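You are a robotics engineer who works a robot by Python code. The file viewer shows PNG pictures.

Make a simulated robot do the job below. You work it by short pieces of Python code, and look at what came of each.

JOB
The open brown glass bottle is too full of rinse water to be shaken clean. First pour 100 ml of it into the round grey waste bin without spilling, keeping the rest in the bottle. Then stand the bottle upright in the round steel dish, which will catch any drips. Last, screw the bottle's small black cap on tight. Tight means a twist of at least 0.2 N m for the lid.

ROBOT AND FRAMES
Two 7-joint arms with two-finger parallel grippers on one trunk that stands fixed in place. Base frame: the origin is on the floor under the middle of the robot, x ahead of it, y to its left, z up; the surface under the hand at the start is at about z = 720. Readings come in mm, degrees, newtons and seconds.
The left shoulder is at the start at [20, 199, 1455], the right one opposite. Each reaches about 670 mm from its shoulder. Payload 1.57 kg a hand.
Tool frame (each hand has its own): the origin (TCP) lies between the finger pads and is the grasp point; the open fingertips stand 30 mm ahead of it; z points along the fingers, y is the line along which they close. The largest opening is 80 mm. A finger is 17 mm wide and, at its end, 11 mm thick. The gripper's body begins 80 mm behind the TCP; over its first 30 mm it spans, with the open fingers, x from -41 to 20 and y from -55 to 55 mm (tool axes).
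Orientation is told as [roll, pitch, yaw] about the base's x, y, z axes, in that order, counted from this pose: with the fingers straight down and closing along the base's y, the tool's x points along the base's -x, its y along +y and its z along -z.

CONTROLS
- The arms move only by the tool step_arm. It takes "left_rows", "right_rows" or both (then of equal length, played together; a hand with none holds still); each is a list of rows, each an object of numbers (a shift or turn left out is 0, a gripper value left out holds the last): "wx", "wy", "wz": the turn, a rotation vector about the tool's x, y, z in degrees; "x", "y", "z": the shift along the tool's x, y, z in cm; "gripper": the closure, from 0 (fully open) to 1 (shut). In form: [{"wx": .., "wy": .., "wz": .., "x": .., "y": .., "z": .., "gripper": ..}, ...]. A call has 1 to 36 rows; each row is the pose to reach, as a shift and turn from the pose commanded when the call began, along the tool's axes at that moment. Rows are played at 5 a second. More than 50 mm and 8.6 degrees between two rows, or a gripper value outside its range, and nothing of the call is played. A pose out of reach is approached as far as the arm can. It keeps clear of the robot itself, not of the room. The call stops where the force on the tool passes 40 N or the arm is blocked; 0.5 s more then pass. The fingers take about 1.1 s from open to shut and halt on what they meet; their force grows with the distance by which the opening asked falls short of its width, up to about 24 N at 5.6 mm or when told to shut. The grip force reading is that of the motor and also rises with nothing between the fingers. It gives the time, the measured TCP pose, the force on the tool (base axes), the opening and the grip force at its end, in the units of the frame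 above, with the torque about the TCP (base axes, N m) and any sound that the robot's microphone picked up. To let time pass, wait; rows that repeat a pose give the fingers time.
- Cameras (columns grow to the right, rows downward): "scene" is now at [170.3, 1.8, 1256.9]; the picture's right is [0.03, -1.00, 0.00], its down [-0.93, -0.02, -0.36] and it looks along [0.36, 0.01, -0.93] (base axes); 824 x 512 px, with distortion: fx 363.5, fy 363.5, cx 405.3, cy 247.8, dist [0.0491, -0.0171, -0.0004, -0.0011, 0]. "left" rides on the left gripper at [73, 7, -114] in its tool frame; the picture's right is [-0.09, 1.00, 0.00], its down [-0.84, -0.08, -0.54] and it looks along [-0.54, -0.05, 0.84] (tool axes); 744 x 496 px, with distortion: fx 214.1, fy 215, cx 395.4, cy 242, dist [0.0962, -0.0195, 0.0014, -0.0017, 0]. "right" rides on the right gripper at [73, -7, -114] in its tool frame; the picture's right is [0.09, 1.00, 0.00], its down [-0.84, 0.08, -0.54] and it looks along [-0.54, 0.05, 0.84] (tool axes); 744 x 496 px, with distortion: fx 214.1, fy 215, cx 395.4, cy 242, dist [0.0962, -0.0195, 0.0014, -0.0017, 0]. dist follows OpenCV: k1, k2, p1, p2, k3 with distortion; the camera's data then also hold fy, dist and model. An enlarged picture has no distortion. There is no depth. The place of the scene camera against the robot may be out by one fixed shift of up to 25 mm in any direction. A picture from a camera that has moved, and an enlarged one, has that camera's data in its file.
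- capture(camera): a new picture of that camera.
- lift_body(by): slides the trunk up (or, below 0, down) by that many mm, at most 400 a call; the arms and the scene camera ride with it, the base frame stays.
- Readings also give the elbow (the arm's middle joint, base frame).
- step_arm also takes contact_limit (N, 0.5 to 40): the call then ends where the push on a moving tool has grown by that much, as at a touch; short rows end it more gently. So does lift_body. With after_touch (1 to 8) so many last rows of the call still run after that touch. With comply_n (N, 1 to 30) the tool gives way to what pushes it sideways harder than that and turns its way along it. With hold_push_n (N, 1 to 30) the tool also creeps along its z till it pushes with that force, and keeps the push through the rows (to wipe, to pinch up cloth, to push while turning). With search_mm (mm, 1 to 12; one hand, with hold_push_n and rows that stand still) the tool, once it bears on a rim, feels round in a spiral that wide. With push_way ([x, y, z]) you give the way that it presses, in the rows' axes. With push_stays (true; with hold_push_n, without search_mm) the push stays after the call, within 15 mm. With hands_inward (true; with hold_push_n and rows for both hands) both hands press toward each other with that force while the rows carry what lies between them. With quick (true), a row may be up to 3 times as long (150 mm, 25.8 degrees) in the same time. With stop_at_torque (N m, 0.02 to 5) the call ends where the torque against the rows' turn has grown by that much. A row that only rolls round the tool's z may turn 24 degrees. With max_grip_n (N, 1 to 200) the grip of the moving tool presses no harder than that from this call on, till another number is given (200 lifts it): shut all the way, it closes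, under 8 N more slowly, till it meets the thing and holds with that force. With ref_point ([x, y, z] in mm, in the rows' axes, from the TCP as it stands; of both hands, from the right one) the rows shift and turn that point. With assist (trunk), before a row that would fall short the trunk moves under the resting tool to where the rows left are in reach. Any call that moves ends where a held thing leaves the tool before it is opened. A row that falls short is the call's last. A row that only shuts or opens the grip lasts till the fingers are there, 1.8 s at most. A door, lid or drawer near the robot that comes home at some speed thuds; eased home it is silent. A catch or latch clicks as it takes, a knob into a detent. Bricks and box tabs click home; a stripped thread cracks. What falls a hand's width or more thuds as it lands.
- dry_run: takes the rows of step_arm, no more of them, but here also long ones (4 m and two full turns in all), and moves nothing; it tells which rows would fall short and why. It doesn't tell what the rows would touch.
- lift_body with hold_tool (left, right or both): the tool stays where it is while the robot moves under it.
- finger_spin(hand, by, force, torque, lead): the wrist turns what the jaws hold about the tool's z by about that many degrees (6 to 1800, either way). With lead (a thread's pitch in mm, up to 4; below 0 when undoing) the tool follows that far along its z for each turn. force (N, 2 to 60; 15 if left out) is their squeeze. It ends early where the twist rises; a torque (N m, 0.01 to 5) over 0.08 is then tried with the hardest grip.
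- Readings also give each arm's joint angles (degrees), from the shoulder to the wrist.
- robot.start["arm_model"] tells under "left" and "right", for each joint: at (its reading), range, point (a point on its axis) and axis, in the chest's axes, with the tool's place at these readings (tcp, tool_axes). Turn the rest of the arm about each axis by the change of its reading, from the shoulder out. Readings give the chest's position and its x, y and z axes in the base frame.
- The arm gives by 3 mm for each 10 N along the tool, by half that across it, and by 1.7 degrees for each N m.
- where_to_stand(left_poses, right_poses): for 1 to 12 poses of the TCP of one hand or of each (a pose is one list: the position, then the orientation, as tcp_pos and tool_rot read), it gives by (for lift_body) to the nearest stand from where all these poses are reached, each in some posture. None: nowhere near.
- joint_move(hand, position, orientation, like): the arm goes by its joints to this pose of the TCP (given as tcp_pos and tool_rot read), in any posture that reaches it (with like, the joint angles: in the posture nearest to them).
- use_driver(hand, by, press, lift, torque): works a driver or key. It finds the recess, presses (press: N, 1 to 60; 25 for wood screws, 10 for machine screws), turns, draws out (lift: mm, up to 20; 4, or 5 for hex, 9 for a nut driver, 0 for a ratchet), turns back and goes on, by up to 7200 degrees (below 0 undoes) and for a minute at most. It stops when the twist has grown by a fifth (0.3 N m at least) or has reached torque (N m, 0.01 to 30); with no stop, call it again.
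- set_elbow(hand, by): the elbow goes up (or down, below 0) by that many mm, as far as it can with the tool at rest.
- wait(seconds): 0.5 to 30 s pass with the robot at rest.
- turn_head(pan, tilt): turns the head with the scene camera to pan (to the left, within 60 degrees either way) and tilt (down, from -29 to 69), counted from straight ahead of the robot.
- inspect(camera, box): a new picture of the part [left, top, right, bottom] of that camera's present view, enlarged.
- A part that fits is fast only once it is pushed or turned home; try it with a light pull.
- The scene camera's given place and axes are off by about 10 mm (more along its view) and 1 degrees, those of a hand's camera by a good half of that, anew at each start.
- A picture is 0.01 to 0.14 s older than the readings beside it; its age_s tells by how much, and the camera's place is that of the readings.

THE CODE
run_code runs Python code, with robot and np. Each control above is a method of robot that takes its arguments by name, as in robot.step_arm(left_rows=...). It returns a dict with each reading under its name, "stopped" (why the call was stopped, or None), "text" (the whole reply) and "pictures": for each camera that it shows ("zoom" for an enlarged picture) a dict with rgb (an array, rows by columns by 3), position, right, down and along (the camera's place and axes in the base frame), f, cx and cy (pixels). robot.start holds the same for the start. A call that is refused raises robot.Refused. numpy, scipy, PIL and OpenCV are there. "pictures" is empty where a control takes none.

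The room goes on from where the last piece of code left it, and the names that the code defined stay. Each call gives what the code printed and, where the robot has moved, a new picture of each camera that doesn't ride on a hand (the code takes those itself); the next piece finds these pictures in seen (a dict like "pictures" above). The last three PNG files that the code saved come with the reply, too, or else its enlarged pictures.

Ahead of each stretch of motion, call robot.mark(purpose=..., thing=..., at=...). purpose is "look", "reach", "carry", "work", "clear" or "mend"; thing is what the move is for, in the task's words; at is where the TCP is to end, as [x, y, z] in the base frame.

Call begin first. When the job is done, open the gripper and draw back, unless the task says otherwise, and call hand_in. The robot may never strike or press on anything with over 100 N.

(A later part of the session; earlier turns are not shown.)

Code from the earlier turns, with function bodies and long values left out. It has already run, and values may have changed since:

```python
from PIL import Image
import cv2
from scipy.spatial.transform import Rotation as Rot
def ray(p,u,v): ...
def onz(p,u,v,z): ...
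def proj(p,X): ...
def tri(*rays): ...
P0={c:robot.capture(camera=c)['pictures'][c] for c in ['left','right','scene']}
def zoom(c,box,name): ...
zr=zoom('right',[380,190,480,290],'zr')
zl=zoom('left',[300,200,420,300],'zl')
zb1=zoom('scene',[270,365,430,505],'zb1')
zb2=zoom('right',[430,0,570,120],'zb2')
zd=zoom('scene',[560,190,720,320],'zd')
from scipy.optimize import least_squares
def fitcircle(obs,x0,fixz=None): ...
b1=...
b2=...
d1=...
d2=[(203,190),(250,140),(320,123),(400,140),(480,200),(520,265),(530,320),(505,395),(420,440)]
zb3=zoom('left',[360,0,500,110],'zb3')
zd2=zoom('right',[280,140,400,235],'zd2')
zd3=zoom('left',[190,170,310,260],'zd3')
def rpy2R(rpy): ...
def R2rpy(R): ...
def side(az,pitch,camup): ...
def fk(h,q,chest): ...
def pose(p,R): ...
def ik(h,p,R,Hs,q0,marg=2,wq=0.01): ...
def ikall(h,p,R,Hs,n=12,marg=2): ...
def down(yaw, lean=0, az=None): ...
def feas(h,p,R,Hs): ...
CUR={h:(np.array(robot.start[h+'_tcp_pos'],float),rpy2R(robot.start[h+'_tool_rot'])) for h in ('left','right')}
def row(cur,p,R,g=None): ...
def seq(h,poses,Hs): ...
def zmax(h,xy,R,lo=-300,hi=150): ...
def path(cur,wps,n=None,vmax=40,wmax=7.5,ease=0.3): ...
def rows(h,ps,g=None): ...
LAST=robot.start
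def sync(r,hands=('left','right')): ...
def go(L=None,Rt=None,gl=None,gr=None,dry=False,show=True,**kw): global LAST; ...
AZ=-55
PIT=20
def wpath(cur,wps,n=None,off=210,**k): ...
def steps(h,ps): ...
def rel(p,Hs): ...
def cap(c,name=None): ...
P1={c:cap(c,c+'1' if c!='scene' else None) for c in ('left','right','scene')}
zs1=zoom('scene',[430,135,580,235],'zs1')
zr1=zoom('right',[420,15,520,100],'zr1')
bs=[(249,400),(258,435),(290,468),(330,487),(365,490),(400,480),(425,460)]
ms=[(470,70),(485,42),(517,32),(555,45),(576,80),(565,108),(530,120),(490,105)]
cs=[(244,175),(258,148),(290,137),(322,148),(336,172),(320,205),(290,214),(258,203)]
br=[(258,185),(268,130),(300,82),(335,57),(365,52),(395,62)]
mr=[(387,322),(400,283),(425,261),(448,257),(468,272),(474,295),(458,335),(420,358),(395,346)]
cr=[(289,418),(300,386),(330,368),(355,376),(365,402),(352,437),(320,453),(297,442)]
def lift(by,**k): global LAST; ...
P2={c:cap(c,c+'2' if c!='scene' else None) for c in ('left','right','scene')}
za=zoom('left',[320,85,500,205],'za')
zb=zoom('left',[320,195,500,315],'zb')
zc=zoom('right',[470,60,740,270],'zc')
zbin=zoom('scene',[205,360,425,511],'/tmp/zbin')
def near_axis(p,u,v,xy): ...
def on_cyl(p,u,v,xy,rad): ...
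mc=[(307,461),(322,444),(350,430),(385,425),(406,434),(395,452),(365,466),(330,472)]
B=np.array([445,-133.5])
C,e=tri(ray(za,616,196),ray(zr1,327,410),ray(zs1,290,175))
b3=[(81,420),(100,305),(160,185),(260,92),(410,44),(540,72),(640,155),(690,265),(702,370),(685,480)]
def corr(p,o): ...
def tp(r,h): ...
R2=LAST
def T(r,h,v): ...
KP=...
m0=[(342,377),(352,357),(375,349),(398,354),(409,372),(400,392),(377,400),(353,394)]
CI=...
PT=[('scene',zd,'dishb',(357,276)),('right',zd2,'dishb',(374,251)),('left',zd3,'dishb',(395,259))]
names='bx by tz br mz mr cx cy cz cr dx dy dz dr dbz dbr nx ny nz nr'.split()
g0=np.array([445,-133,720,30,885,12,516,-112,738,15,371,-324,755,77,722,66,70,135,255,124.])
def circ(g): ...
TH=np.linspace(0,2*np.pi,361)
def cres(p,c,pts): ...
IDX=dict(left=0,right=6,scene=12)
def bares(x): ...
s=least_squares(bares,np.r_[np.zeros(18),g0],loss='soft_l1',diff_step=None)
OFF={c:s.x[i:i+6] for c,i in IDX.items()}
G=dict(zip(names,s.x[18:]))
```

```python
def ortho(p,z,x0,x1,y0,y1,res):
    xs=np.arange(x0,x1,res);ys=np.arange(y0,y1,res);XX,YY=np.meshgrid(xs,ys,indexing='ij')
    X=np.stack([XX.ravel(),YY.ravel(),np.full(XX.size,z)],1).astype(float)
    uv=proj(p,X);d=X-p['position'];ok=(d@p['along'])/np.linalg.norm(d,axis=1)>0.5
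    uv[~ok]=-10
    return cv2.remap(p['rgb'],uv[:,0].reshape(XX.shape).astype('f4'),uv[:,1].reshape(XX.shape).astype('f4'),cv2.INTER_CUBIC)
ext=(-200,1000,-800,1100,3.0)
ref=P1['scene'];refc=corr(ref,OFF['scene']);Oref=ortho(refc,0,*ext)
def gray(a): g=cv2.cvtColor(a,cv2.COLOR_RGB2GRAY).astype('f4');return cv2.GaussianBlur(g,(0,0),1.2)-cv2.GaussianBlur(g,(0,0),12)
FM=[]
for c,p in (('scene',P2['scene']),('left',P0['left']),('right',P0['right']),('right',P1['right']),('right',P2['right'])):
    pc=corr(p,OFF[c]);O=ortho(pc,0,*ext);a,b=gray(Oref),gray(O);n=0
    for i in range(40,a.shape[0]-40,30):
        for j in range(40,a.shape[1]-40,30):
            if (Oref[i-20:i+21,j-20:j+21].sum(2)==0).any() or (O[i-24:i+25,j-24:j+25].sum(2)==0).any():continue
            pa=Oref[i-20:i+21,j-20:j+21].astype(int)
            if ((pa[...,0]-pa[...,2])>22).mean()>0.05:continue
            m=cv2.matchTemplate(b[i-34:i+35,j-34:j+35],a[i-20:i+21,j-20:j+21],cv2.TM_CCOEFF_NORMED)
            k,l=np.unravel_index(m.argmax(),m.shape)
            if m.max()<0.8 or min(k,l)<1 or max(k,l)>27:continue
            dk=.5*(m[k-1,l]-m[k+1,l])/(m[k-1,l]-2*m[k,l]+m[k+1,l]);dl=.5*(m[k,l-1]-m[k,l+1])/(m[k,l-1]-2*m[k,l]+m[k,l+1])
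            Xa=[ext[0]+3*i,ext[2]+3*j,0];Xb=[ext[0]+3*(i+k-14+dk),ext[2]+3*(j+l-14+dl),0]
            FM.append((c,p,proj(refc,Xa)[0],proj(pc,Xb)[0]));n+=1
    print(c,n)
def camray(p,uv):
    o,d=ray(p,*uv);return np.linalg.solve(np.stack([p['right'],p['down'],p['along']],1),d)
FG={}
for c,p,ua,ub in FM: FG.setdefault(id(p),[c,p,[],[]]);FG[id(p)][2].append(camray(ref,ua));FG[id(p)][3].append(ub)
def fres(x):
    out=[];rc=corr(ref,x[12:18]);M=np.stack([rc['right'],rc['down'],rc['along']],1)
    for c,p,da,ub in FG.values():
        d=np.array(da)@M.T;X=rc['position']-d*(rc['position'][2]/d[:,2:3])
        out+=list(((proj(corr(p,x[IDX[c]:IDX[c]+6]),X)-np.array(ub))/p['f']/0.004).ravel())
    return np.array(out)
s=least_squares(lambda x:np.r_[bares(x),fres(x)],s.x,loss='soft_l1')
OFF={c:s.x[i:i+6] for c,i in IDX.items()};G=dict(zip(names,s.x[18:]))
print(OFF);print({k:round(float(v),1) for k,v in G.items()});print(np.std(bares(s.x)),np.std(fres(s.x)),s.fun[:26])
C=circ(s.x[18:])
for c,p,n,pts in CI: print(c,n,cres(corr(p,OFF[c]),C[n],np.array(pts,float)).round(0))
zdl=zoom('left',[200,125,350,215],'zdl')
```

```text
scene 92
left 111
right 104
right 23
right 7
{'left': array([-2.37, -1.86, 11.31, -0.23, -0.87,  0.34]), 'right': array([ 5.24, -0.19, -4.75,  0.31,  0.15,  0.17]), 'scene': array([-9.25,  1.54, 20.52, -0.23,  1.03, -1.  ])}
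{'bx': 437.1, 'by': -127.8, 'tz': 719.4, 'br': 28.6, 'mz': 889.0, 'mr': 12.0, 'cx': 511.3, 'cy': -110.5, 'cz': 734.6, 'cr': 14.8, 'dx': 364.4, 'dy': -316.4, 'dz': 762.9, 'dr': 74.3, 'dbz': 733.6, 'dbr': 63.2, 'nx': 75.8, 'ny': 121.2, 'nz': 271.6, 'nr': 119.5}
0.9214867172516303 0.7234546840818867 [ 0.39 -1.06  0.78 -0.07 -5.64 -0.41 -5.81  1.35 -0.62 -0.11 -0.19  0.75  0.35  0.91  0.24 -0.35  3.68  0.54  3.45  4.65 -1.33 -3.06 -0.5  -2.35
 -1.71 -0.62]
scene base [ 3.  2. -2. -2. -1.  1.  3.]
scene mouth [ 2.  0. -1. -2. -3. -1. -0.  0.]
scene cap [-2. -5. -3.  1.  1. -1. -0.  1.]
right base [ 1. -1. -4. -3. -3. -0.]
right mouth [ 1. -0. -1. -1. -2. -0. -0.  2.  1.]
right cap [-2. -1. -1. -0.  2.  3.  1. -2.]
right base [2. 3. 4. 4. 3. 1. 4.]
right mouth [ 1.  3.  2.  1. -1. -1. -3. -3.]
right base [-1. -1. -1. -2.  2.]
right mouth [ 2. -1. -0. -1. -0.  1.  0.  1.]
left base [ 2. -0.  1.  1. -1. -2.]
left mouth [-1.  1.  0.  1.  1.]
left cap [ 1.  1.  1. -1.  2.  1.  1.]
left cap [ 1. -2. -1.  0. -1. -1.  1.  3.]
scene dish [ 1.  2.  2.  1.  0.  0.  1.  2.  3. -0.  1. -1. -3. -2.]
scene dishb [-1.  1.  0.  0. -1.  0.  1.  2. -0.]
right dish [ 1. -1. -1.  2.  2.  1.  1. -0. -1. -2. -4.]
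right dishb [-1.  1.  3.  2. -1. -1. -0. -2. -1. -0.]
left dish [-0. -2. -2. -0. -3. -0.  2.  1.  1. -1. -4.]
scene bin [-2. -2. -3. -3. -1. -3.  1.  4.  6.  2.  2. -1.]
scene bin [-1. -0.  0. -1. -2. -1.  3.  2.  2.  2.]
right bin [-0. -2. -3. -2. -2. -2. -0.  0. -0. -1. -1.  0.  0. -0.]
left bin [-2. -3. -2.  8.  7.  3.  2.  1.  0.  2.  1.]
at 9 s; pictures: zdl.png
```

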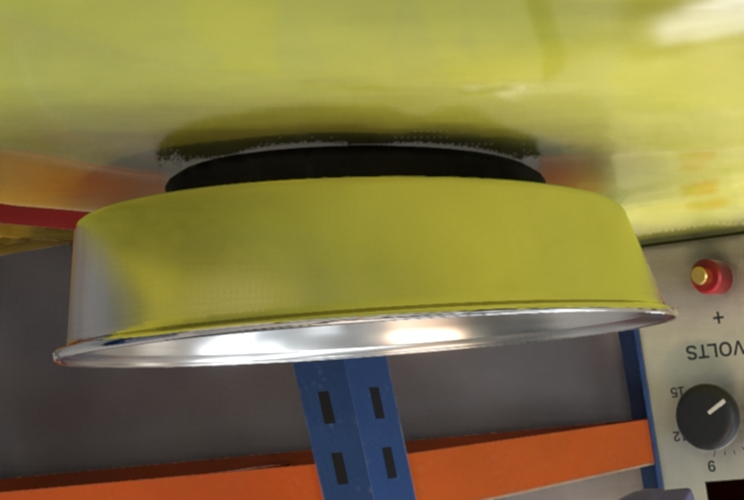

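```python
def corr(p,o):
    Rc=np.stack([p['right'],p['down'],p['along']],1).astype(float)
    q={k:v for k,v in p.items()};q['position']=np.array(p['position'])+Rc@o[:3]
    Rn=Rc@cv2.Rodrigues(np.radians(o[3:6]))[0];q['right'],q['down'],q['along']=Rn.T
    if len(o)>6: q['f']=p['f']*(1+o[6]/100);q['fy']=p.get('fy',p['f'])*(1+o[6]/100)
    return q
ID7=dict(left=0,right=7,scene=14)
def ba7(x):
    o={c:x[i:i+7] for c,i in ID7.items()};C=circ(x[21:]);out=[]
    for c,p,X,uv in KP: out+=list((proj(corr(p,o[c]),X)[0]-uv)/p['f']/0.004)
    for c,p,n,pts in CI: out+=list(cres(corr(p,o[c]),C[n],np.array(pts,float))/p['f']/0.003)
    for c,p,n,uv in PT: out+=list((proj(corr(p,o[c]),C[n][:3])[0]-uv)/p['f']/0.003)
    out+=list(x[:14]/np.tile([6,6,8,.7,.7,.7,2],2))+list(x[14:21]/[15,15,20,1,1,1,2])
    rc=corr(ref,o['scene']);M=np.stack([rc['right'],rc['down'],rc['along']],1)
    for c,p,da,ub in FG.values():
        d=np.array(da)@M.T;X=rc['position']-d*(rc['position'][2]/d[:,2:3])
        out+=list(((proj(corr(p,o[c]),X)-np.array(ub))/p['f']/0.004).ravel())
    return np.array(out)
s7=least_squares(ba7,np.r_[OFF['left'],0,OFF['right'],0,OFF['scene'],0,s.x[18:]],loss='soft_l1')
OFF7={c:s7.x[i:i+7] for c,i in ID7.items()};G7=dict(zip(names,s7.x[21:]))
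print(OFF7);print({k:round(float(v),1) for k,v in G7.items()});print(s.cost,s7.cost,s7.fun[:26])
B=np.array([G7['bx'],G7['by']]);zac,zbc=corr(za,OFF7['left']),corr(zb,OFF7['left'])
for a,b in [((163,150),(458,120)),((180,305),(466,270)),((201,480),(478,470))]: print(near_axis(zac,*a,B),near_axis(zac,*b,B))
for a,b in [((208,90),(481,70)),((219,180),(483,160)),((230,216),(477,200)),((270,277),(450,258)),((310,335),(420,322)),((317,355),(416,346)),((306,374),(432,364)),((322,400),(420,390)),((326,438),(423,430))]: print(near_axis(zbc,*a,B),near_axis(zbc,*b,B))
print('base z',on_cyl(zac,320,70,B,29),'top z',on_cyl(zbc,375,455,B,12),'ring',on_cyl(zbc,370,397,B,15))
Cc=np.array([G7['cx'],G7['cy']]);print(on_cyl(zac,616,106,Cc,15),on_cyl(zac,616,183,Cc,15))
```

```text
{'left': array([-2.42, -2.12, 13.27, -0.29, -0.91,  0.33, -0.54]), 'right': array([ 5.81, -0.6 , -3.2 ,  0.21,  0.03,  0.16, -0.73]), 'scene': array([-9.85,  2.33, 17.91, -0.18,  1.08, -1.02,  0.17])}
{'bx': 437.2, 'by': -128.0, 'tz': 720.0, 'br': 28.8, 'mz': 888.9, 'mr': 12.0, 'cx': 511.0, 'cy': -110.9, 'cz': 734.9, 'cr': 14.8, 'dx': 364.2, 'dy': -317.2, 'dz': 763.3, 'dr': 74.4, 'dbz': 734.1, 'dbr': 63.3, 'nx': 75.1, 'ny': 121.2, 'nz': 271.6, 'nr': 119.6}
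110.13351146366549 104.16833838618594 [ 0.12 -1.09  0.6   0.07 -4.75 -0.56 -5.01  1.42 -0.41 -0.18  0.03  0.68  0.15  1.05  0.04 -0.18  3.16  0.67  3.02  4.81 -0.94 -3.14 -0.09 -2.39
 -0.63 -1.17]
[-30.48 723.43] [ 29.55 723.93]
[-30.8  753.09] [ 29.58 752.03]
[-30.79 789.28] [ 29.9  792.73]
[-30.79 801.35] [ 30.06 802.47]
[-30.75 821.79] [ 29.47 822.54]
[-29.24 830.47] [ 27.67 831.74]
[-21.64 846.42] [ 20.8  845.43]
[-13.65 862.16] [ 12.82 861.1 ]
[-12.46 867.47] [ 11.46 867.17]
[-15.56 871.97] [ 14.96 871.9 ]
[-12.33 879.27] [ 11.65 878.61]
[-12.27 889.45] [ 11.67 889.24]
base z [ 422.92 -102.78  720.98] top z [ 429.98 -118.44  888.73] ring [ 428.3  -115.94  872.59]
[ 498.88 -102.11  719.48] [ 498.73 -102.33  734.7 ]
at 9 s; pictures: none, as the robot has not moved
```

```python
OFF=OFF7
Rg=side(AZ,PIT,False)
pg=np.array([437.4,-127.8,807.5])-10*Rg[:,2]
robot.mark(purpose='reach',thing='brown glass bottle',at=[float(v) for v in pg])
r=go(path(CUR['left'],[(pg,Rg)],n=7))
R3=r
P3={c:cap(c,c+'3') for c in ('left','right')}
```

```text
time_s: 10.7
left_tcp_pos: [431.8, -121.7, 811.4]
left_tool_rot: [-0.3, -69.9, -54.6]
left_contact_force: [-0.7, 0.3, -0.7]
left_moment: [0.0, 0.01, -0.01]
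left_grip_width: 80.0
left_grasp_force: 0.1
left_joint angles: [27.8, -0.2, -40.7, 83.0, 38.9, -36.6, -21.4]
left_elbow: [145.9, 178.5, 852.5]
right_tcp_pos: [428.7, -274.0, 901.1]
right_tool_rot: [-0.2, -20.1, 0.2]
right_contact_force: [0.1, -0.4, -0.2]
right_moment: [0.0, 0.01, -0.05]
right_grip_width: 80.2
right_grasp_force: 0.0
right_joint angles: [61.9, 47.2, -37.8, 95.5, 59.9, -103.9, 29.7]
right_elbow: [184.2, -361.1, 990.1]
left joints allow a turn about the tool's z of: [330.0, -50.0]
trunk travel left (down, up): [-430.0, 810.0]
chest position: [1.5, -0.2, 1056.3]
chest axes: [[1.0, 0.0, 0.0], [0.0, 1.0, 0.0], [0.0, 0.0, 1.0]]
head pan, tilt: [1.4, 68.8]
at 11 s; pictures: scene, left3.png, right3.png
```

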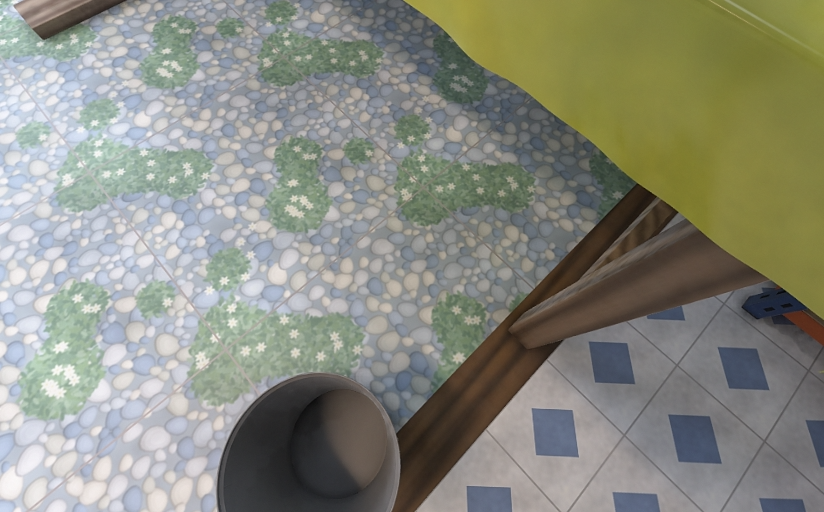

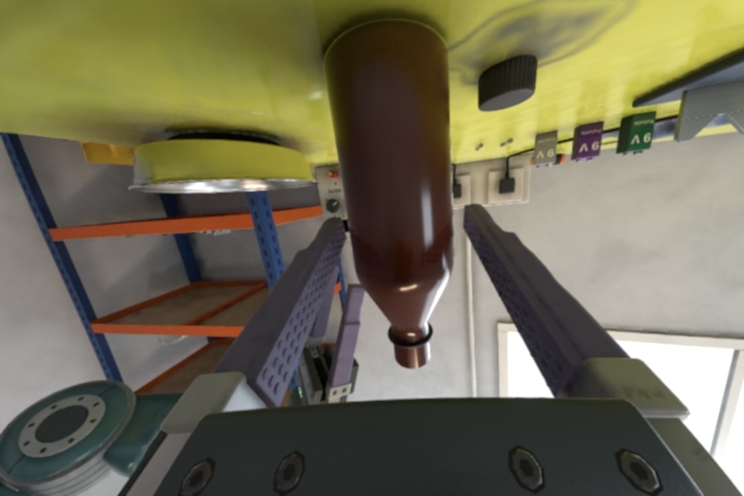

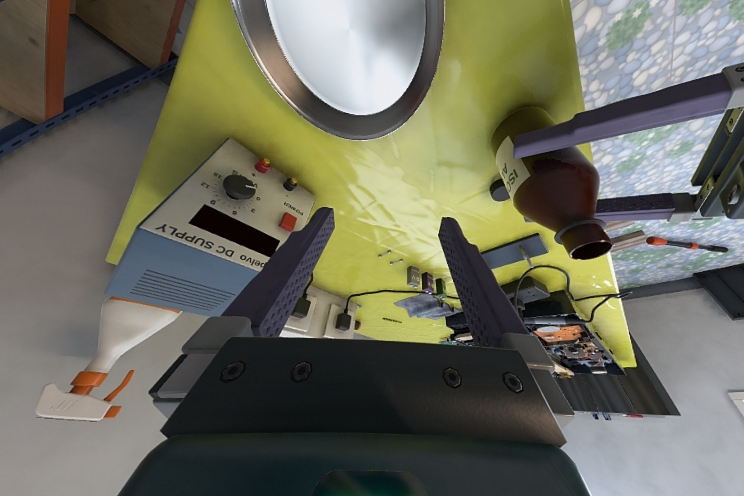

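```python
PROF=[(1,28.8),(4,30),(50,30),(87.5,30),(104,30),(111,28.4),(126,21.2),(142,13.2),(147,12),(152,15.2),(169,12)]
def draw(p,c,curves,name):
    im=p['rgb'].copy();pc=corr(p,OFF[c])
    for X in curves:
        for u,v in proj(pc,X):
            if abs(u)<5000 and abs(v)<5000:cv2.circle(im,(int(round(u)),int(round(v))),1,(0,255,0),-1)
    Image.fromarray(im).save(name+'.png')
def bottle_curves(base,Rb=np.eye(3)):
    th=np.linspace(0,2*np.pi,48,endpoint=False)
    return [np.stack([rr*np.cos(th),rr*np.sin(th),np.full(48,z)],1)@Rb.T+base for z,rr in PROF]
z3=zoom('left',[290,190,530,380],'/tmp/z3');draw(z3,'left',bottle_curves([437.2,-128,720]),'z3')
z3r=zoom('right',[470,60,740,270],'/tmp/z3r');draw(z3r,'right',bottle_curves([437.2,-128,720])+[[T(R3,'left',[x,y,z]) for x in (-8.5,8.5) for y in (-40,-51) for z in range(-50,31,5)]],'z3r')
```

```text
at 11 s; pictures: z3.png, z3r.png, z3r.png
```

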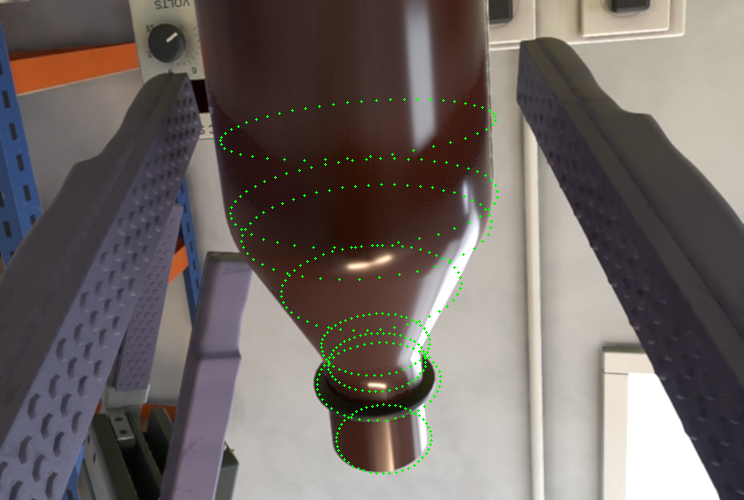

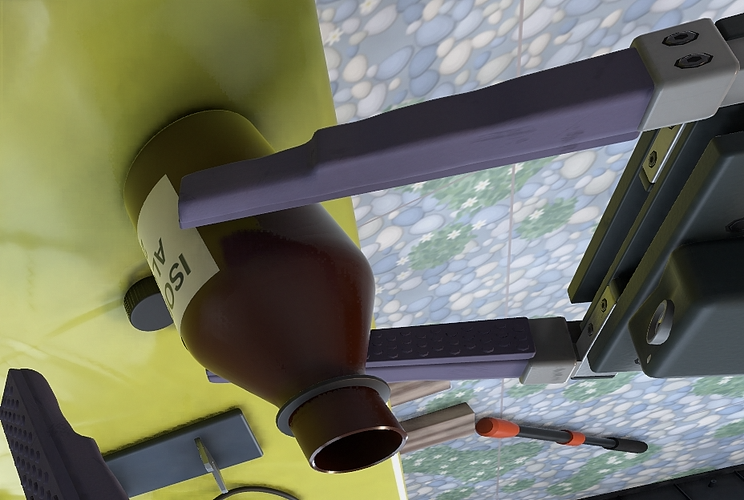

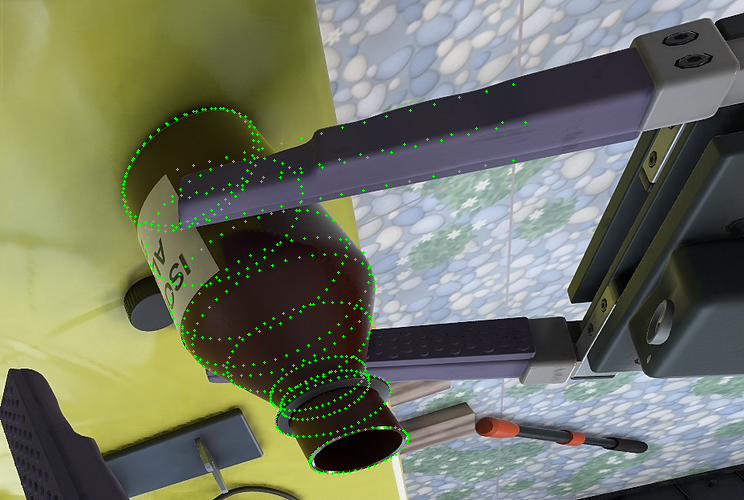

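```python
r=go([CUR['left']],gl=1.0)
P4=cap('left','left4')
```

```text
time_s: 12.1
left_tcp_pos: [431.6, -122.1, 811.6]
left_tool_rot: [0.3, -70.0, -55.0]
left_contact_force: [-2.0, -0.1, 3.4]
left_mean force: [-0.38, -0.22, 0.85]
left_moment: [0.07, 0.02, -0.02]
left_grip_width: 58.9
left_grasp_force: 24.0
left_joint angles: [27.7, -0.3, -40.7, 83.1, 38.7, -36.5, -21.4]
left_elbow: [145.9, 178.5, 852.5]
right_tcp_pos: [429.6, -275.1, 900.3]
right_tool_rot: [-0.2, -20.1, 0.2]
right_contact_force: [0.1, 0.1, 0.1]
right_mean force: [-0.07, 0.13, -0.13]
right_moment: [-0.01, 0.03, -0.05]
right_grip_width: 80.2
right_grasp_force: 0.0
right_joint angles: [61.8, 47.2, -37.8, 95.4, 59.9, -103.9, 29.7]
right_elbow: [182.2, -366.2, 993.3]
left joints allow a turn about the tool's z of: [330.0, -50.0]
trunk travel left (down, up): [-430.0, 810.0]
chest position: [1.5, -0.3, 1056.3]
chest axes: [[1.0, 0.0, 0.0], [0.0, 1.0, -0.0001], [0.0, 0.0001, 1.0]]
head pan, tilt: [1.4, 68.8]
at 12 s; pictures: scene, left4.png
```

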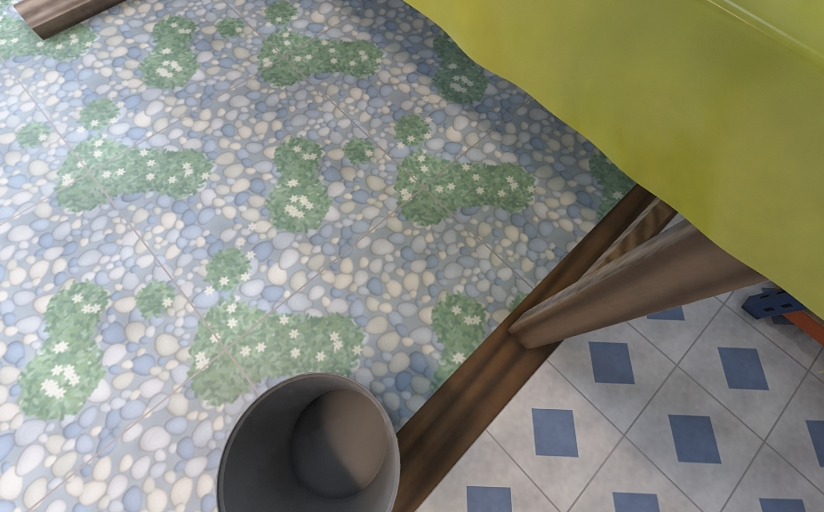

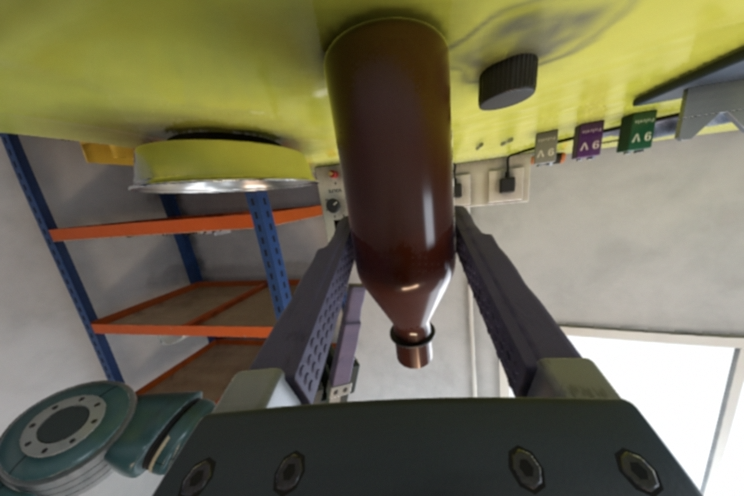

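```python
pT,RT=tp(LAST,'left')
BASE_T=Rg.T@(np.array([437.0,-128.5,720])-pT);AX_T=Rg.T@np.array([0,0,1.]);MOUTH_T=BASE_T+169*AX_T
print(BASE_T,MOUTH_T)
def vol_table(wall=2.0,bot=3):
    zz=np.arange(bot+.25,169,.5);rr=np.interp(zz,[0,104,111,126,142,147,169],[30,30,28.4,21.2,13.2,12,12])-wall
    out=[]
    for th in np.arange(0,111,1.):
        t=np.radians(max(th,.01));a=np.clip((rr[-1]*np.sin(t)-(169-zz)*np.cos(t))/np.sin(t)/rr,-1,1)
        out.append((rr**2*(np.arccos(a)-a*np.sqrt(1-a*a))).sum()*.5/1000)
    return np.array(out)
VT=vol_table();print({t:round(VT[t]) for t in list(range(0,60,10))+list(range(60,100,2))})
def pourpose(th,mouth,az=AZ):
    R=side(az,PIT+th,False);return np.array(mouth,float)-R@MOUTH_T,R
def mz(th): t=np.radians(th);return 297+169*np.cos(t)+30*np.sin(t)
MXY=[68,131]
Lp=path(CUR['left'],[([424,-112,836],Rg),([310,-5,828],Rg),([245,30,740],side(AZ,PIT+5,False)),pourpose(25,[*MXY,mz(25)+100])],vmax=34)
n=len(Lp);print(n,steps('left',Lp),Lp[-1][0])
Rc=down(10,15)
Rp=[CUR['right']]*10+path(CUR['right'],[([485,-116,905],Rc)],n=n-10)
go(Lp,Rp,dry=True)
W=Lp[1::2]+[(lambda a:(a[0]+[0,0,100],a[1]))(pourpose(t,[*MXY,mz(t)])) for t in range(25,101,5)]
go(W,dry=True)
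```

```text
[83.22  0.75 39.17] [-75.58   0.75 -18.64]
{0: 310, 10: 310, 20: 309, 30: 308, 40: 308, 50: 307, 60: 303, 62: 300, 64: 297, 66: 293, 68: 287, 70: 281, 72: 272, 74: 261, 76: 247, 78: 228, 80: 206, 82: 181, 84: 156, 86: 130, 88: 105, 90: 81, 92: 58, 94: 37, 96: 20, 98: 10}
28 (np.float64(32.942286605301845), np.float64(1.9271500183901829)) [ 44.29 163.55 496.22]
every row is in reach
left hand would fall short: row 30 (row 30: the arm is stretched; short by 3.0 mm and 1.0 degrees; the last pose is in reach with the trunk moved by -50.0 mm; with assist the robot looks for a place from which the rows are in reach)
at 12 s; pictures: scene
```

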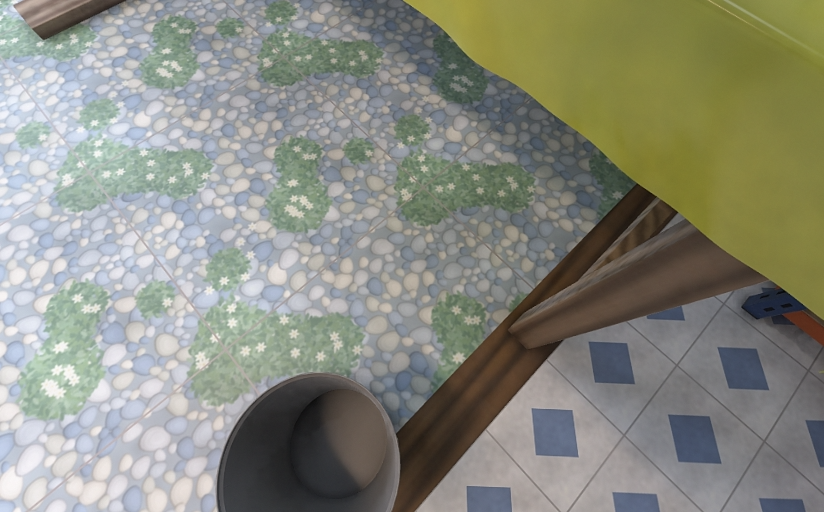

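```python
robot.mark(purpose='carry',thing='brown glass bottle',at=[float(v) for v in Lp[-1][0]-[0,0,100]])
r=go(Lp,Rp)
R5=r
P5={c:cap(c,c+'5') for c in ('left','right')}
zcap5=zoom('right',[330,70,470,190],'zcap5')
```

```text
time_s: 18.0
left_tcp_pos: [45.5, 162.5, 496.0]
left_tool_rot: [-0.3, -45.0, -54.7]
left_contact_force: [-0.9, 0.5, -3.9]
left_moment: [-0.04, -0.02, -0.01]
left_grip_width: 58.9
left_grasp_force: 23.4
left_joint angles: [-19.7, 38.5, -66.4, 60.1, 30.5, 30.2, -17.8]
left_elbow: [-37.8, 329.7, 858.7]
right_tcp_pos: [484.1, -115.1, 904.1]
right_tool_rot: [-0.2, -14.9, 9.9]
right_contact_force: [0.0, 0.0, -0.4]
right_moment: [-0.01, -0.01, -0.04]
right_grip_width: 80.2
right_grasp_force: 0.1
right_joint angles: [79.2, 13.9, -52.7, 62.8, 55.1, -101.4, 27.1]
right_elbow: [255.0, -237.2, 1028.3]
left joints allow a turn about the tool's z of: [200.0, -200.0]
right joints allow a turn about the tool's z of: [180.0, -200.0]
trunk travel left (down, up): [-430.0, 810.0]
chest position: [1.5, -0.3, 1056.1]
chest axes: [[1.0, 0.0, 0.0], [0.0, 1.0, -0.0002], [0.0, 0.0002, 1.0]]
head pan, tilt: [1.4, 68.8]
at 18 s; pictures: scene, left5.png, right5.png, zcap5.png
```

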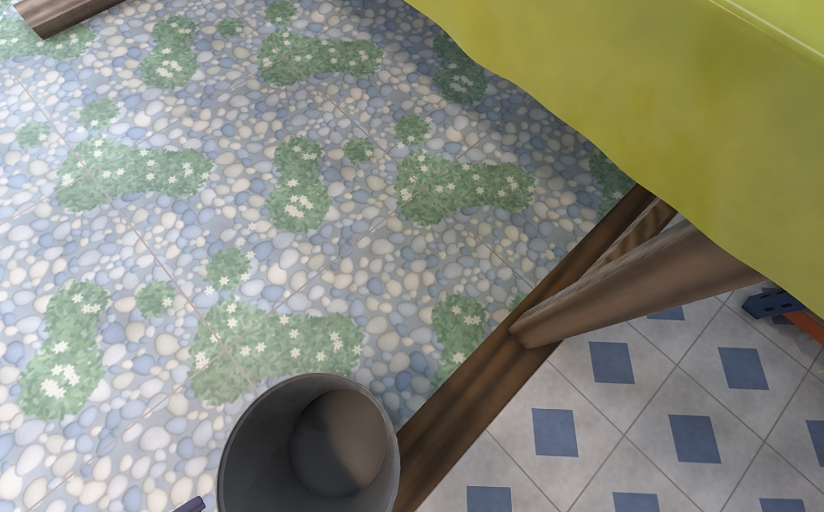

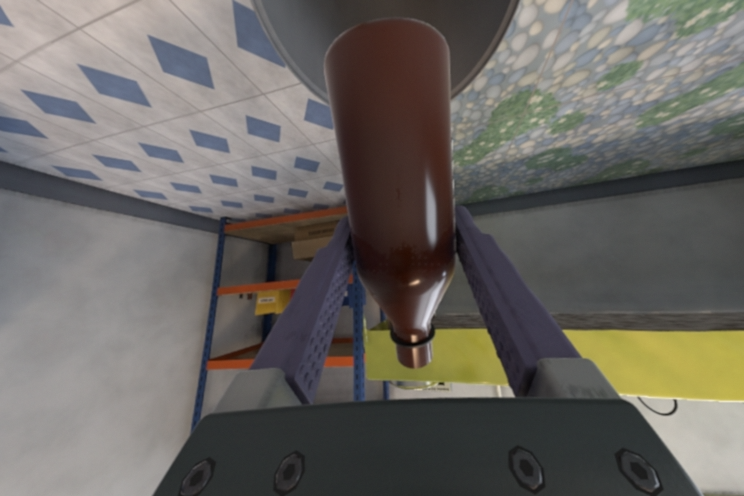

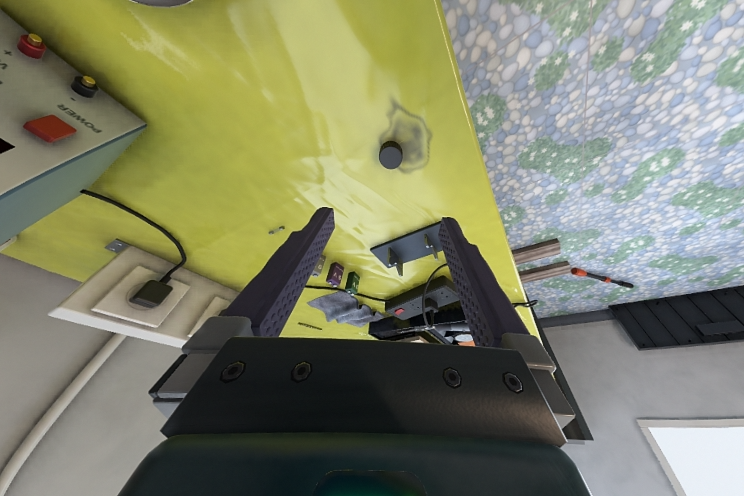

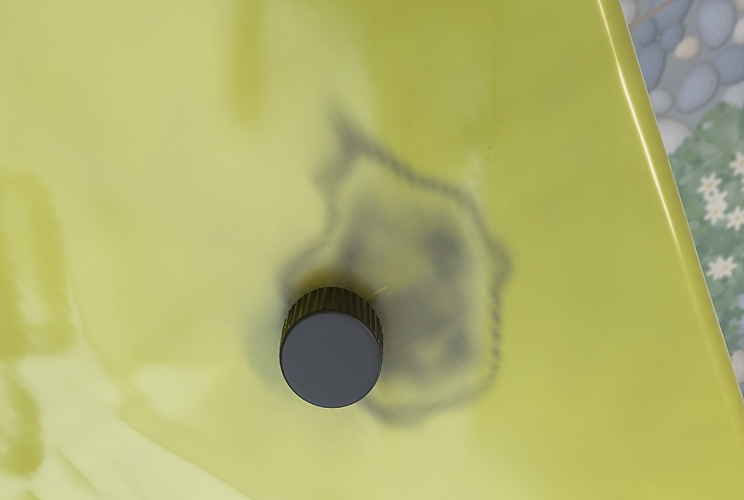

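```python
pc=corr(P5['left'],OFF['left'])
rr=[np.hypot(*(onz(pc,u,v,272)[:2]-[75,121])) for u,v in [(253,0),(280,55),(325,102),(453,97),(492,55),(520,0)]];print(np.array(rr))
assert max(abs(np.array(rr)-120))<25
r=lift(-100)
robot.mark(purpose='look',thing='round grey waste bin',at=[float(v) for v in CUR['left'][0]])
r=robot.turn_head(pan=60,tilt=69)
r=robot.wait(seconds=4);LAST=r
print(r['text'])
```

```text
[115.1  115.7  116.07 115.81 117.65 118.61]
time_s: 19.9
left_tcp_pos: [43.8, 161.3, 396.3]
left_tool_rot: [-0.3, -45.0, -54.7]
left_contact_force: [-0.2, 0.3, -4.8]
left_moment: [-0.03, -0.01, 0.0]
left_grip_width: 58.9
left_grasp_force: 24.7
left_joint angles: [-18.7, 39.1, -68.7, 60.6, 33.9, 30.6, -19.8]
left_elbow: [-34.9, 331.5, 763.9]
right_tcp_pos: [482.3, -116.4, 805.0]
right_tool_rot: [-0.2, -14.9, 10.4]
right_contact_force: [-0.3, 0.0, 0.1]
right_moment: [0.0, 0.02, 0.0]
right_grip_width: 80.2
right_grasp_force: 0.0
right_joint angles: [79.3, 14.2, -52.8, 62.9, 55.4, -101.4, 26.6]
right_elbow: [257.9, -236.9, 927.2]
trunk travel left (down, up): [-330.0, 910.0]
chest position: [1.3, -0.7, 955.5]
chest axes: [[1.0, 0.0, 0.0001], [0.0, 1.0, -0.0002], [-0.0001, 0.0002, 1.0]]
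head pan, tilt: [1.4, 68.8]
time_s: 25.6
left_tcp_pos: [46.1, 162.9, 395.6]
left_tool_rot: [-0.2, -45.0, -54.7]
left_contact_force: [-0.3, -0.1, -4.7]
left_mean force: [0.09, -0.01, -4.36]
left_moment: [-0.02, 0.0, -0.01]
left_grip_width: 58.9
left_grasp_force: 24.4
left_joint angles: [-18.5, 39.0, -68.8, 60.4, 33.8, 30.6, -19.6]
left_elbow: [-31.3, 334.3, 760.1]
right_tcp_pos: [484.1, -114.3, 805.8]
right_tool_rot: [-0.2, -14.9, 10.4]
right_contact_force: [0.3, 0.2, 0.4]
right_mean force: [-0.03, -0.13, 0.04]
right_moment: [0.0, -0.01, 0.03]
right_grip_width: 80.2
right_grasp_force: 0.0
right_joint angles: [79.3, 14.0, -52.9, 62.5, 55.3, -101.2, 26.5]
right_elbow: [254.3, -236.5, 927.0]
trunk travel left (down, up): [-330.0, 910.0]
chest position: [1.2, -0.6, 955.4]
chest axes: [[1.0, 0.0, 0.0], [0.0, 1.0, -0.0001], [0.0, 0.0001, 1.0]]
head pan, tilt: [60.0, 68.8]
at 26 s; pictures: scene
```

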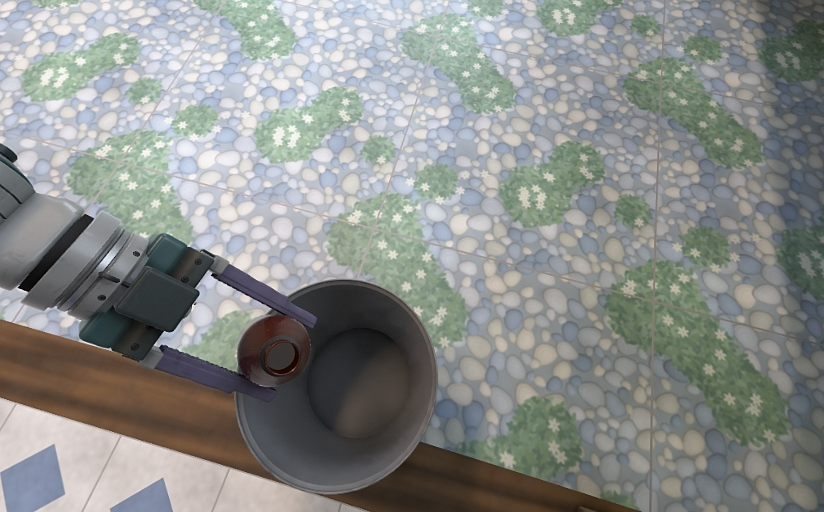

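```python
S6=cap('scene');print({k:v for k,v in S6.items() if k!='rgb'})
z6=zoom('scene',[205,305,345,400],'z6')
sc=corr(S6,OFF['scene'])
print(fitcircle([(sc,[(340,279),(390,295),(425,335),(437,385),(420,445),(380,482),(330,494),(275,475),(240,430),(234,395)])],[70,120,120,272],272))
print(proj(sc,T(LAST,'left',MOUTH_T)),T(LAST,'left',MOUTH_T))
zcap6=zoom('right',[320,140,460,260],'zcap6');R6=LAST
```

```text
{'position': array([135.1,  60.8, 757.2]), 'right': array([ 0.87, -0.5 ,  0.  ]), 'down': array([-0.47, -0.81, -0.36]), 'along': array([ 0.18,  0.31, -0.93]), 'f': 363.5, 'cx': 405.3, 'cy': 247.8, 'fy': 363.5, 'dist': array([ 0.05, -0.02, -0.  , -0.  ,  0.  ]), 'model': 'radial', 'age_s': 0.04}
(array([ 75.13, 116.  , 118.67, 272.  ]), np.float64(1.8378438286140781))
[[283.85 353.32]] [ 70.04 130.51 462.22]
at 26 s; pictures: z6.png, zcap6.png
```

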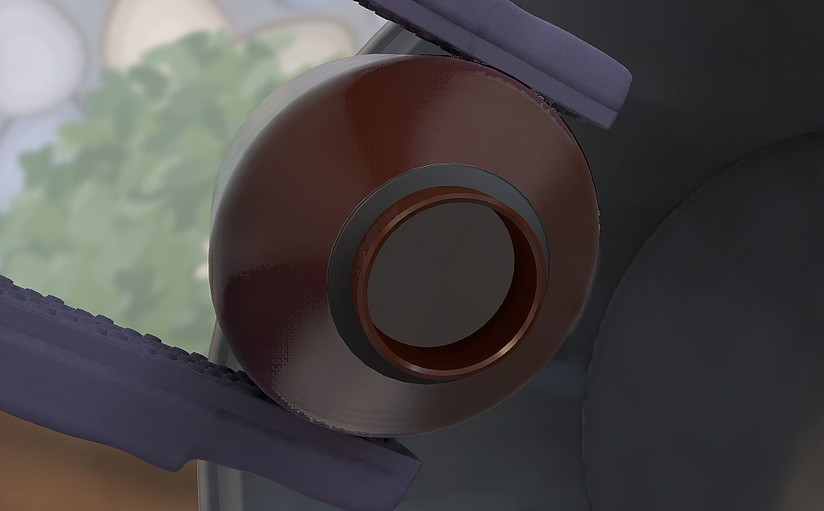

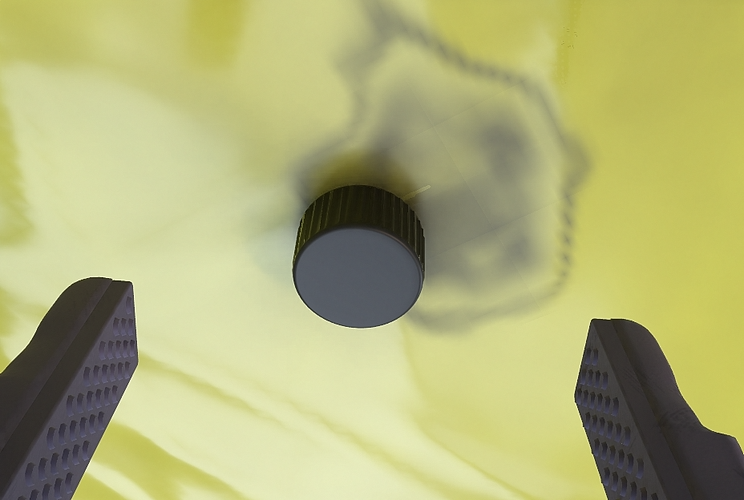

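```python
TH_NOW=25.;LOG=[]
def tilt_path(t0,t1,n):
    u=np.arange(1,n+1)/n;u=u*u*(3-2*u) if n>3 else u
    return [pourpose(t,[*MXY,mz(t)]) for t in t0+(t1-t0)*u]
def tilt(t1,n):
    global TH_NOW
    r=go(tilt_path(TH_NOW,t1,n),show=False);TH_NOW=t1
    print('tilt',t1,r['time_s'],r['stopped'],r['left_tcp_pos'],r['left_tool_rot'],r['left_contact_force']);return r
def weigh(s):
    global LAST
    r=robot.wait(seconds=s);LAST=r;LOG.append((r['time_s'],TH_NOW,s,r['left_mean force'],r['right_mean force']))
    print('weigh',LOG[-1],r['left_moment'],[l for l in r['text'].split('\n') if 'sound' in l or 'heard' in l]);return r
robot.mark(purpose='work',thing='pour 100 ml of rinse water into the round grey waste bin',at=[float(v) for v in pourpose(84,[*MXY,mz(84)])[0]])
tilt(55,11)
zz=zoom('scene',[235,310,415,440],'p55')
weigh(8)
cap('left','l55');
```

```text
tilt 55 28.2 None [29.4, 184.7, 380.7] [-0.1, -15.1, -55.0] [-0.3, -0.1, -4.6]
weigh (36.2, 55, 8, [0.07, -0.03, -4.5], [0.06, 0.05, -0.07]) [-0.04, -0.04, 0.03] []
at 36 s; pictures: scene, p55.png, l55.png
```

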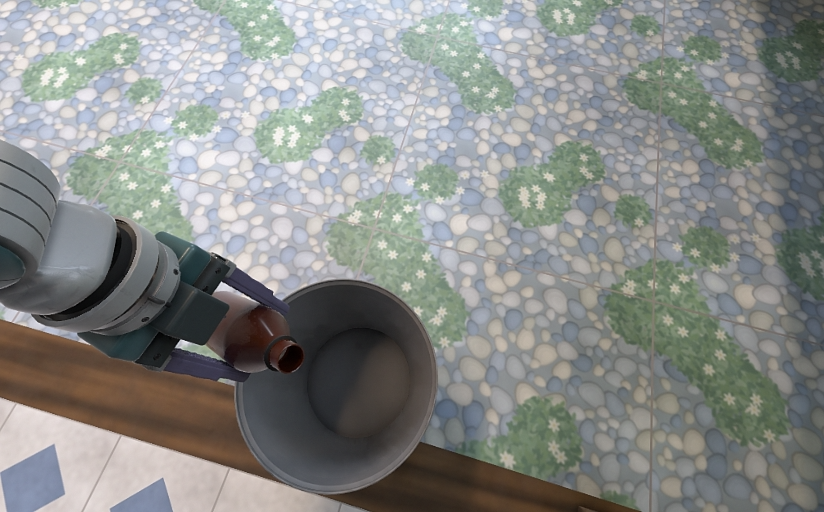

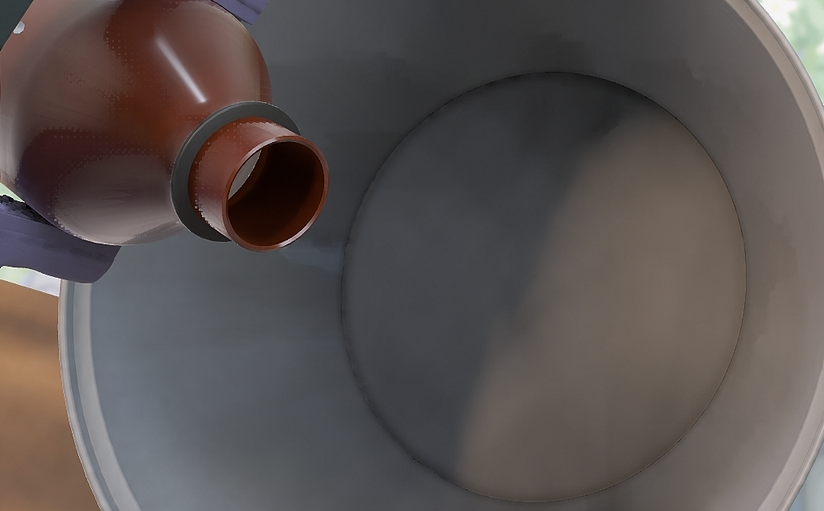

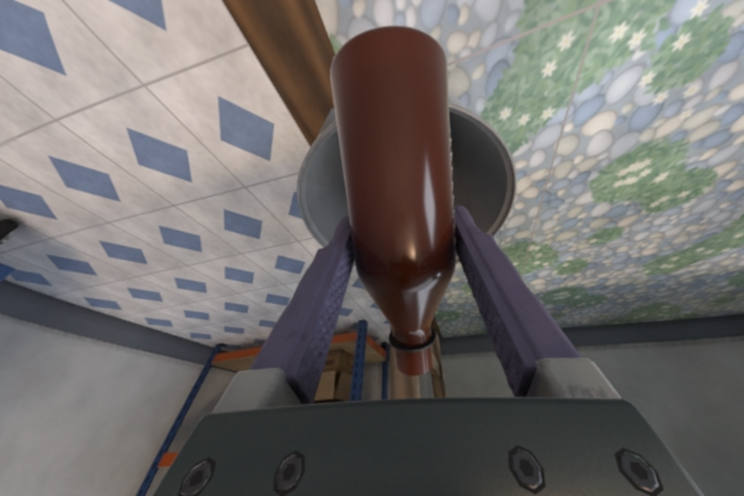

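```python
zz2=zoom('scene',[235,310,415,440],'p55b')
L55=cap('left')
def inhand(slip,dx=0,dz=0):
    Rs=Rot.from_rotvec([0,np.radians(slip),0]).as_matrix();c=BASE_T+87.5*AX_T
    ax=Rs@AX_T;base=c+Rs@(BASE_T-c)+[dx,0,dz];return base,np.stack([np.cross([0,1,0],ax),[0,1,0],ax],1)
pT,RT=tp(LAST,'left')
for sl in (0,-4,-6,-8,-10,-12):
    b,Rb=inhand(sl);cv=bottle_curves(pT+RT@b,RT@Rb);pc=corr(L55,OFF['left'])
    a=proj(pc,np.vstack(cv[:2]));m=proj(pc,cv[-1]);print(sl,a[:,1].min().round(1),a[:,0].min().round(1),a[:,0].max().round(1),m[:,1].max().round(1),np.degrees(np.arccos((RT@Rb)[2,2])).round(1))
b,Rb=inhand(-8)
draw(zz2,'scene',bottle_curves(pT+RT@b,RT@Rb),'p55c')
draw(L55,'left',bottle_curves(pT+RT@b,RT@Rb),'l55c')
```

```text
0 16.1 320.3 446.6 370.7 54.8
-4 22.9 324.9 444.3 377.2 50.8
-6 26.5 327.1 443.3 380.4 48.8
-8 30.3 329.2 442.3 383.6 46.8
-10 34.3 331.2 441.4 386.8 44.8
-12 38.3 333.1 440.6 389.9 42.8
at 36 s; pictures: p55b.png, p55c.png, l55c.png
```

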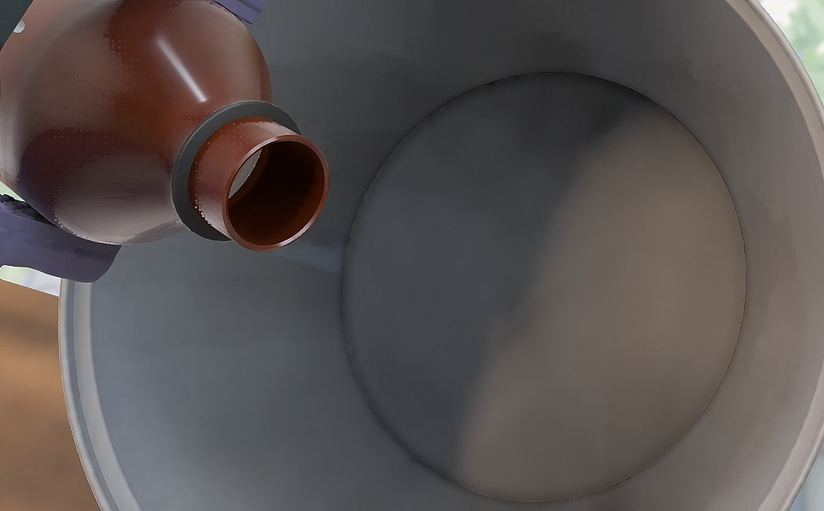

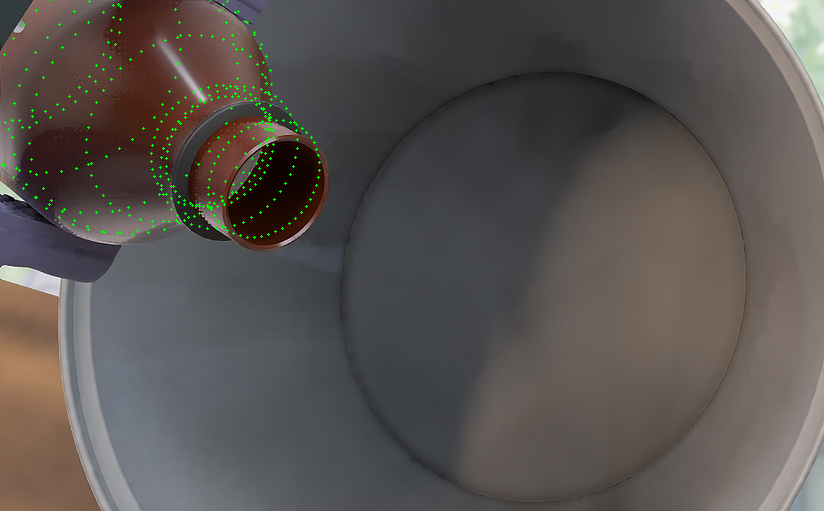

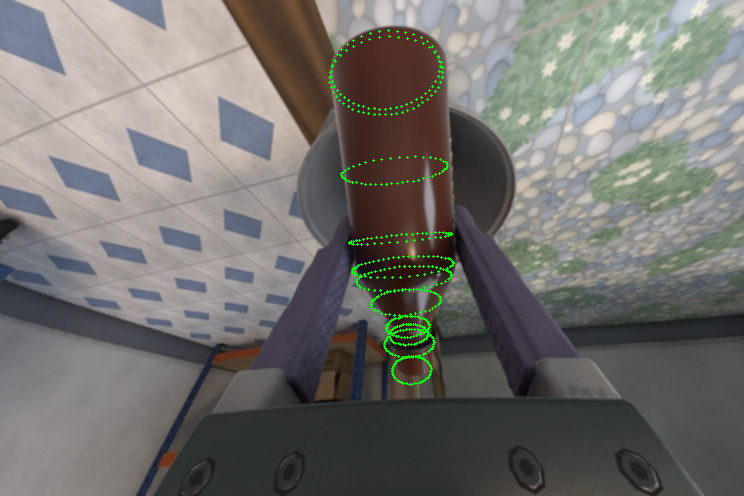

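```python
bT,RbT=inhand(-5.2);MOUTH_T=bT+169*RbT[:,2]
def mz(th): t=np.radians(th);return 305+169*np.cos(t)+30*np.sin(t)
def rollpose(th,sg,dz=0,p0=28):
    rho=np.degrees(np.arccos(np.cos(np.radians(th))/np.cos(np.radians(p0))))
    Rb=Rot.from_euler('ZYX',[AZ,p0,sg*rho],degrees=True).as_matrix();R=Rb@RbT.T
    a=Rb[:2,2]/np.linalg.norm(Rb[:2,2]);m=np.r_[np.array([75,119])-15*a,mz(th)+dz]
    return m-R@MOUTH_T,R
def mpath(p1,R1,n):
    c=CUR['left'];ps=path((c[0]+c[1]@MOUTH_T,c[1]),[(p1+R1@MOUTH_T,R1)],n=n)
    return [(p-R@MOUTH_T,R) for p,R in ps]
for sg in (1,-1):
    A=mpath(*rollpose(62,sg,35),12)
    print(sg,steps('left',A),[ (round(np.degrees(np.arccos((R@RbT)[2,2]))),round(-(R@RbT)[2,0],2)) for p,R in A])
    W=A+[rollpose(t,sg,70) for t in range(66,96,4)]
    go(W,dry=True)
    q=LAST['left_joint angles']
    for p,R in W[2::3]:
        q,e=ik('left',p,R,955.5,q);print(p,q,round(e,1))
go(Rt=[(CUR['right'][0]+[0,0,d],CUR['right'][1]) for d in (20,40,50,60,70)],dry=True);
```

```text
1 (np.float64(12.521113693159817), np.float64(7.323126633430281)) [(50, np.float64(0.76)), (49, np.float64(0.75)), (48, np.float64(0.73)), (47, np.float64(0.7)), (47, np.float64(0.66)), (48, np.float64(0.63)), (50, np.float64(0.59)), (53, np.float64(0.55)), (57, np.float64(0.51)), (60, np.float64(0.49)), (62, np.float64(0.47)), (62, np.float64(0.47))]
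left hand would fall short: row 20 (row 20: the arm is stretched; short by 9.0 mm and 5.0 degrees; the last pose is in reach with the trunk moved by -50.0 mm; with assist the robot looks for a place from which the rows are in reach)
[ 41.54 189.91 381.45] [-41.54  23.41 -21.24  83.59  15.01 -18.98 -43.16] 0.0
[ 75.81 194.26 388.73] [-40.55  22.86 -20.98  76.9    6.32   0.22 -51.89] 0.0
[109.47 192.12 404.45] [-36.85  22.32 -20.79  67.71  -0.47  19.99 -61.41] 0.0
[122.04 189.4  413.  ] [-34.64  22.16 -20.88  63.49  -3.02  27.97 -65.31] 0.0
[134.64 186.23 432.38] [-36.04  20.22 -16.78  64.71  -6.72  33.14 -76.67] 0.0
[143.66 180.21 414.43] [-23.03  13.95 -16.58  37.56  -9.8   52.43 -90.25] 0.0
-1 (np.float64(12.719713787213658), np.float64(7.3231266334303236)) [(50, np.float64(0.76)), (49, np.float64(0.75)), (48, np.float64(0.73)), (47, np.float64(0.7)), (47, np.float64(0.66)), (48, np.float64(0.63)), (50, np.float64(0.59)), (53, np.float64(0.55)), (57, np.float64(0.51)), (60, np.float64(0.49)), (62, np.float64(0.47)), (62, np.float64(0.47))]
left hand would fall short: row 20 (row 20: the arm is stretched; short by 8.0 mm and 4.0 degrees; the last pose is in reach with the trunk moved by -50.0 mm; with assist the robot looks for a place from which the rows are in reach)
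[ 20.28 174.86 381.63] [-39.18  27.16 -25.38  83.68  32.29 -24.84 -40.01] 0.0
[  4.1  143.55 389.34] [-38.35  25.48 -22.27  77.22  71.6  -29.64 -62.75] 0.0
[ -5.7  110.78 405.44] [-37.81  19.35 -14.68  68.28  92.5  -43.52 -73.42] 0.0
[ -7.55  97.92 414.13] [-37.06  17.33 -12.85  64.17  98.45 -48.92 -74.5 ] 0.0
[ -8.58  85.13 433.65] [-37.4   18.17 -13.8   65.46 101.8  -53.68 -62.77] 0.0
[ -5.7   74.77 415.76] [-24.54  12.51 -12.55  39.13 107.06 -64.21 -65.97] 0.0
every row is in reach
at 36 s; pictures: scene
```

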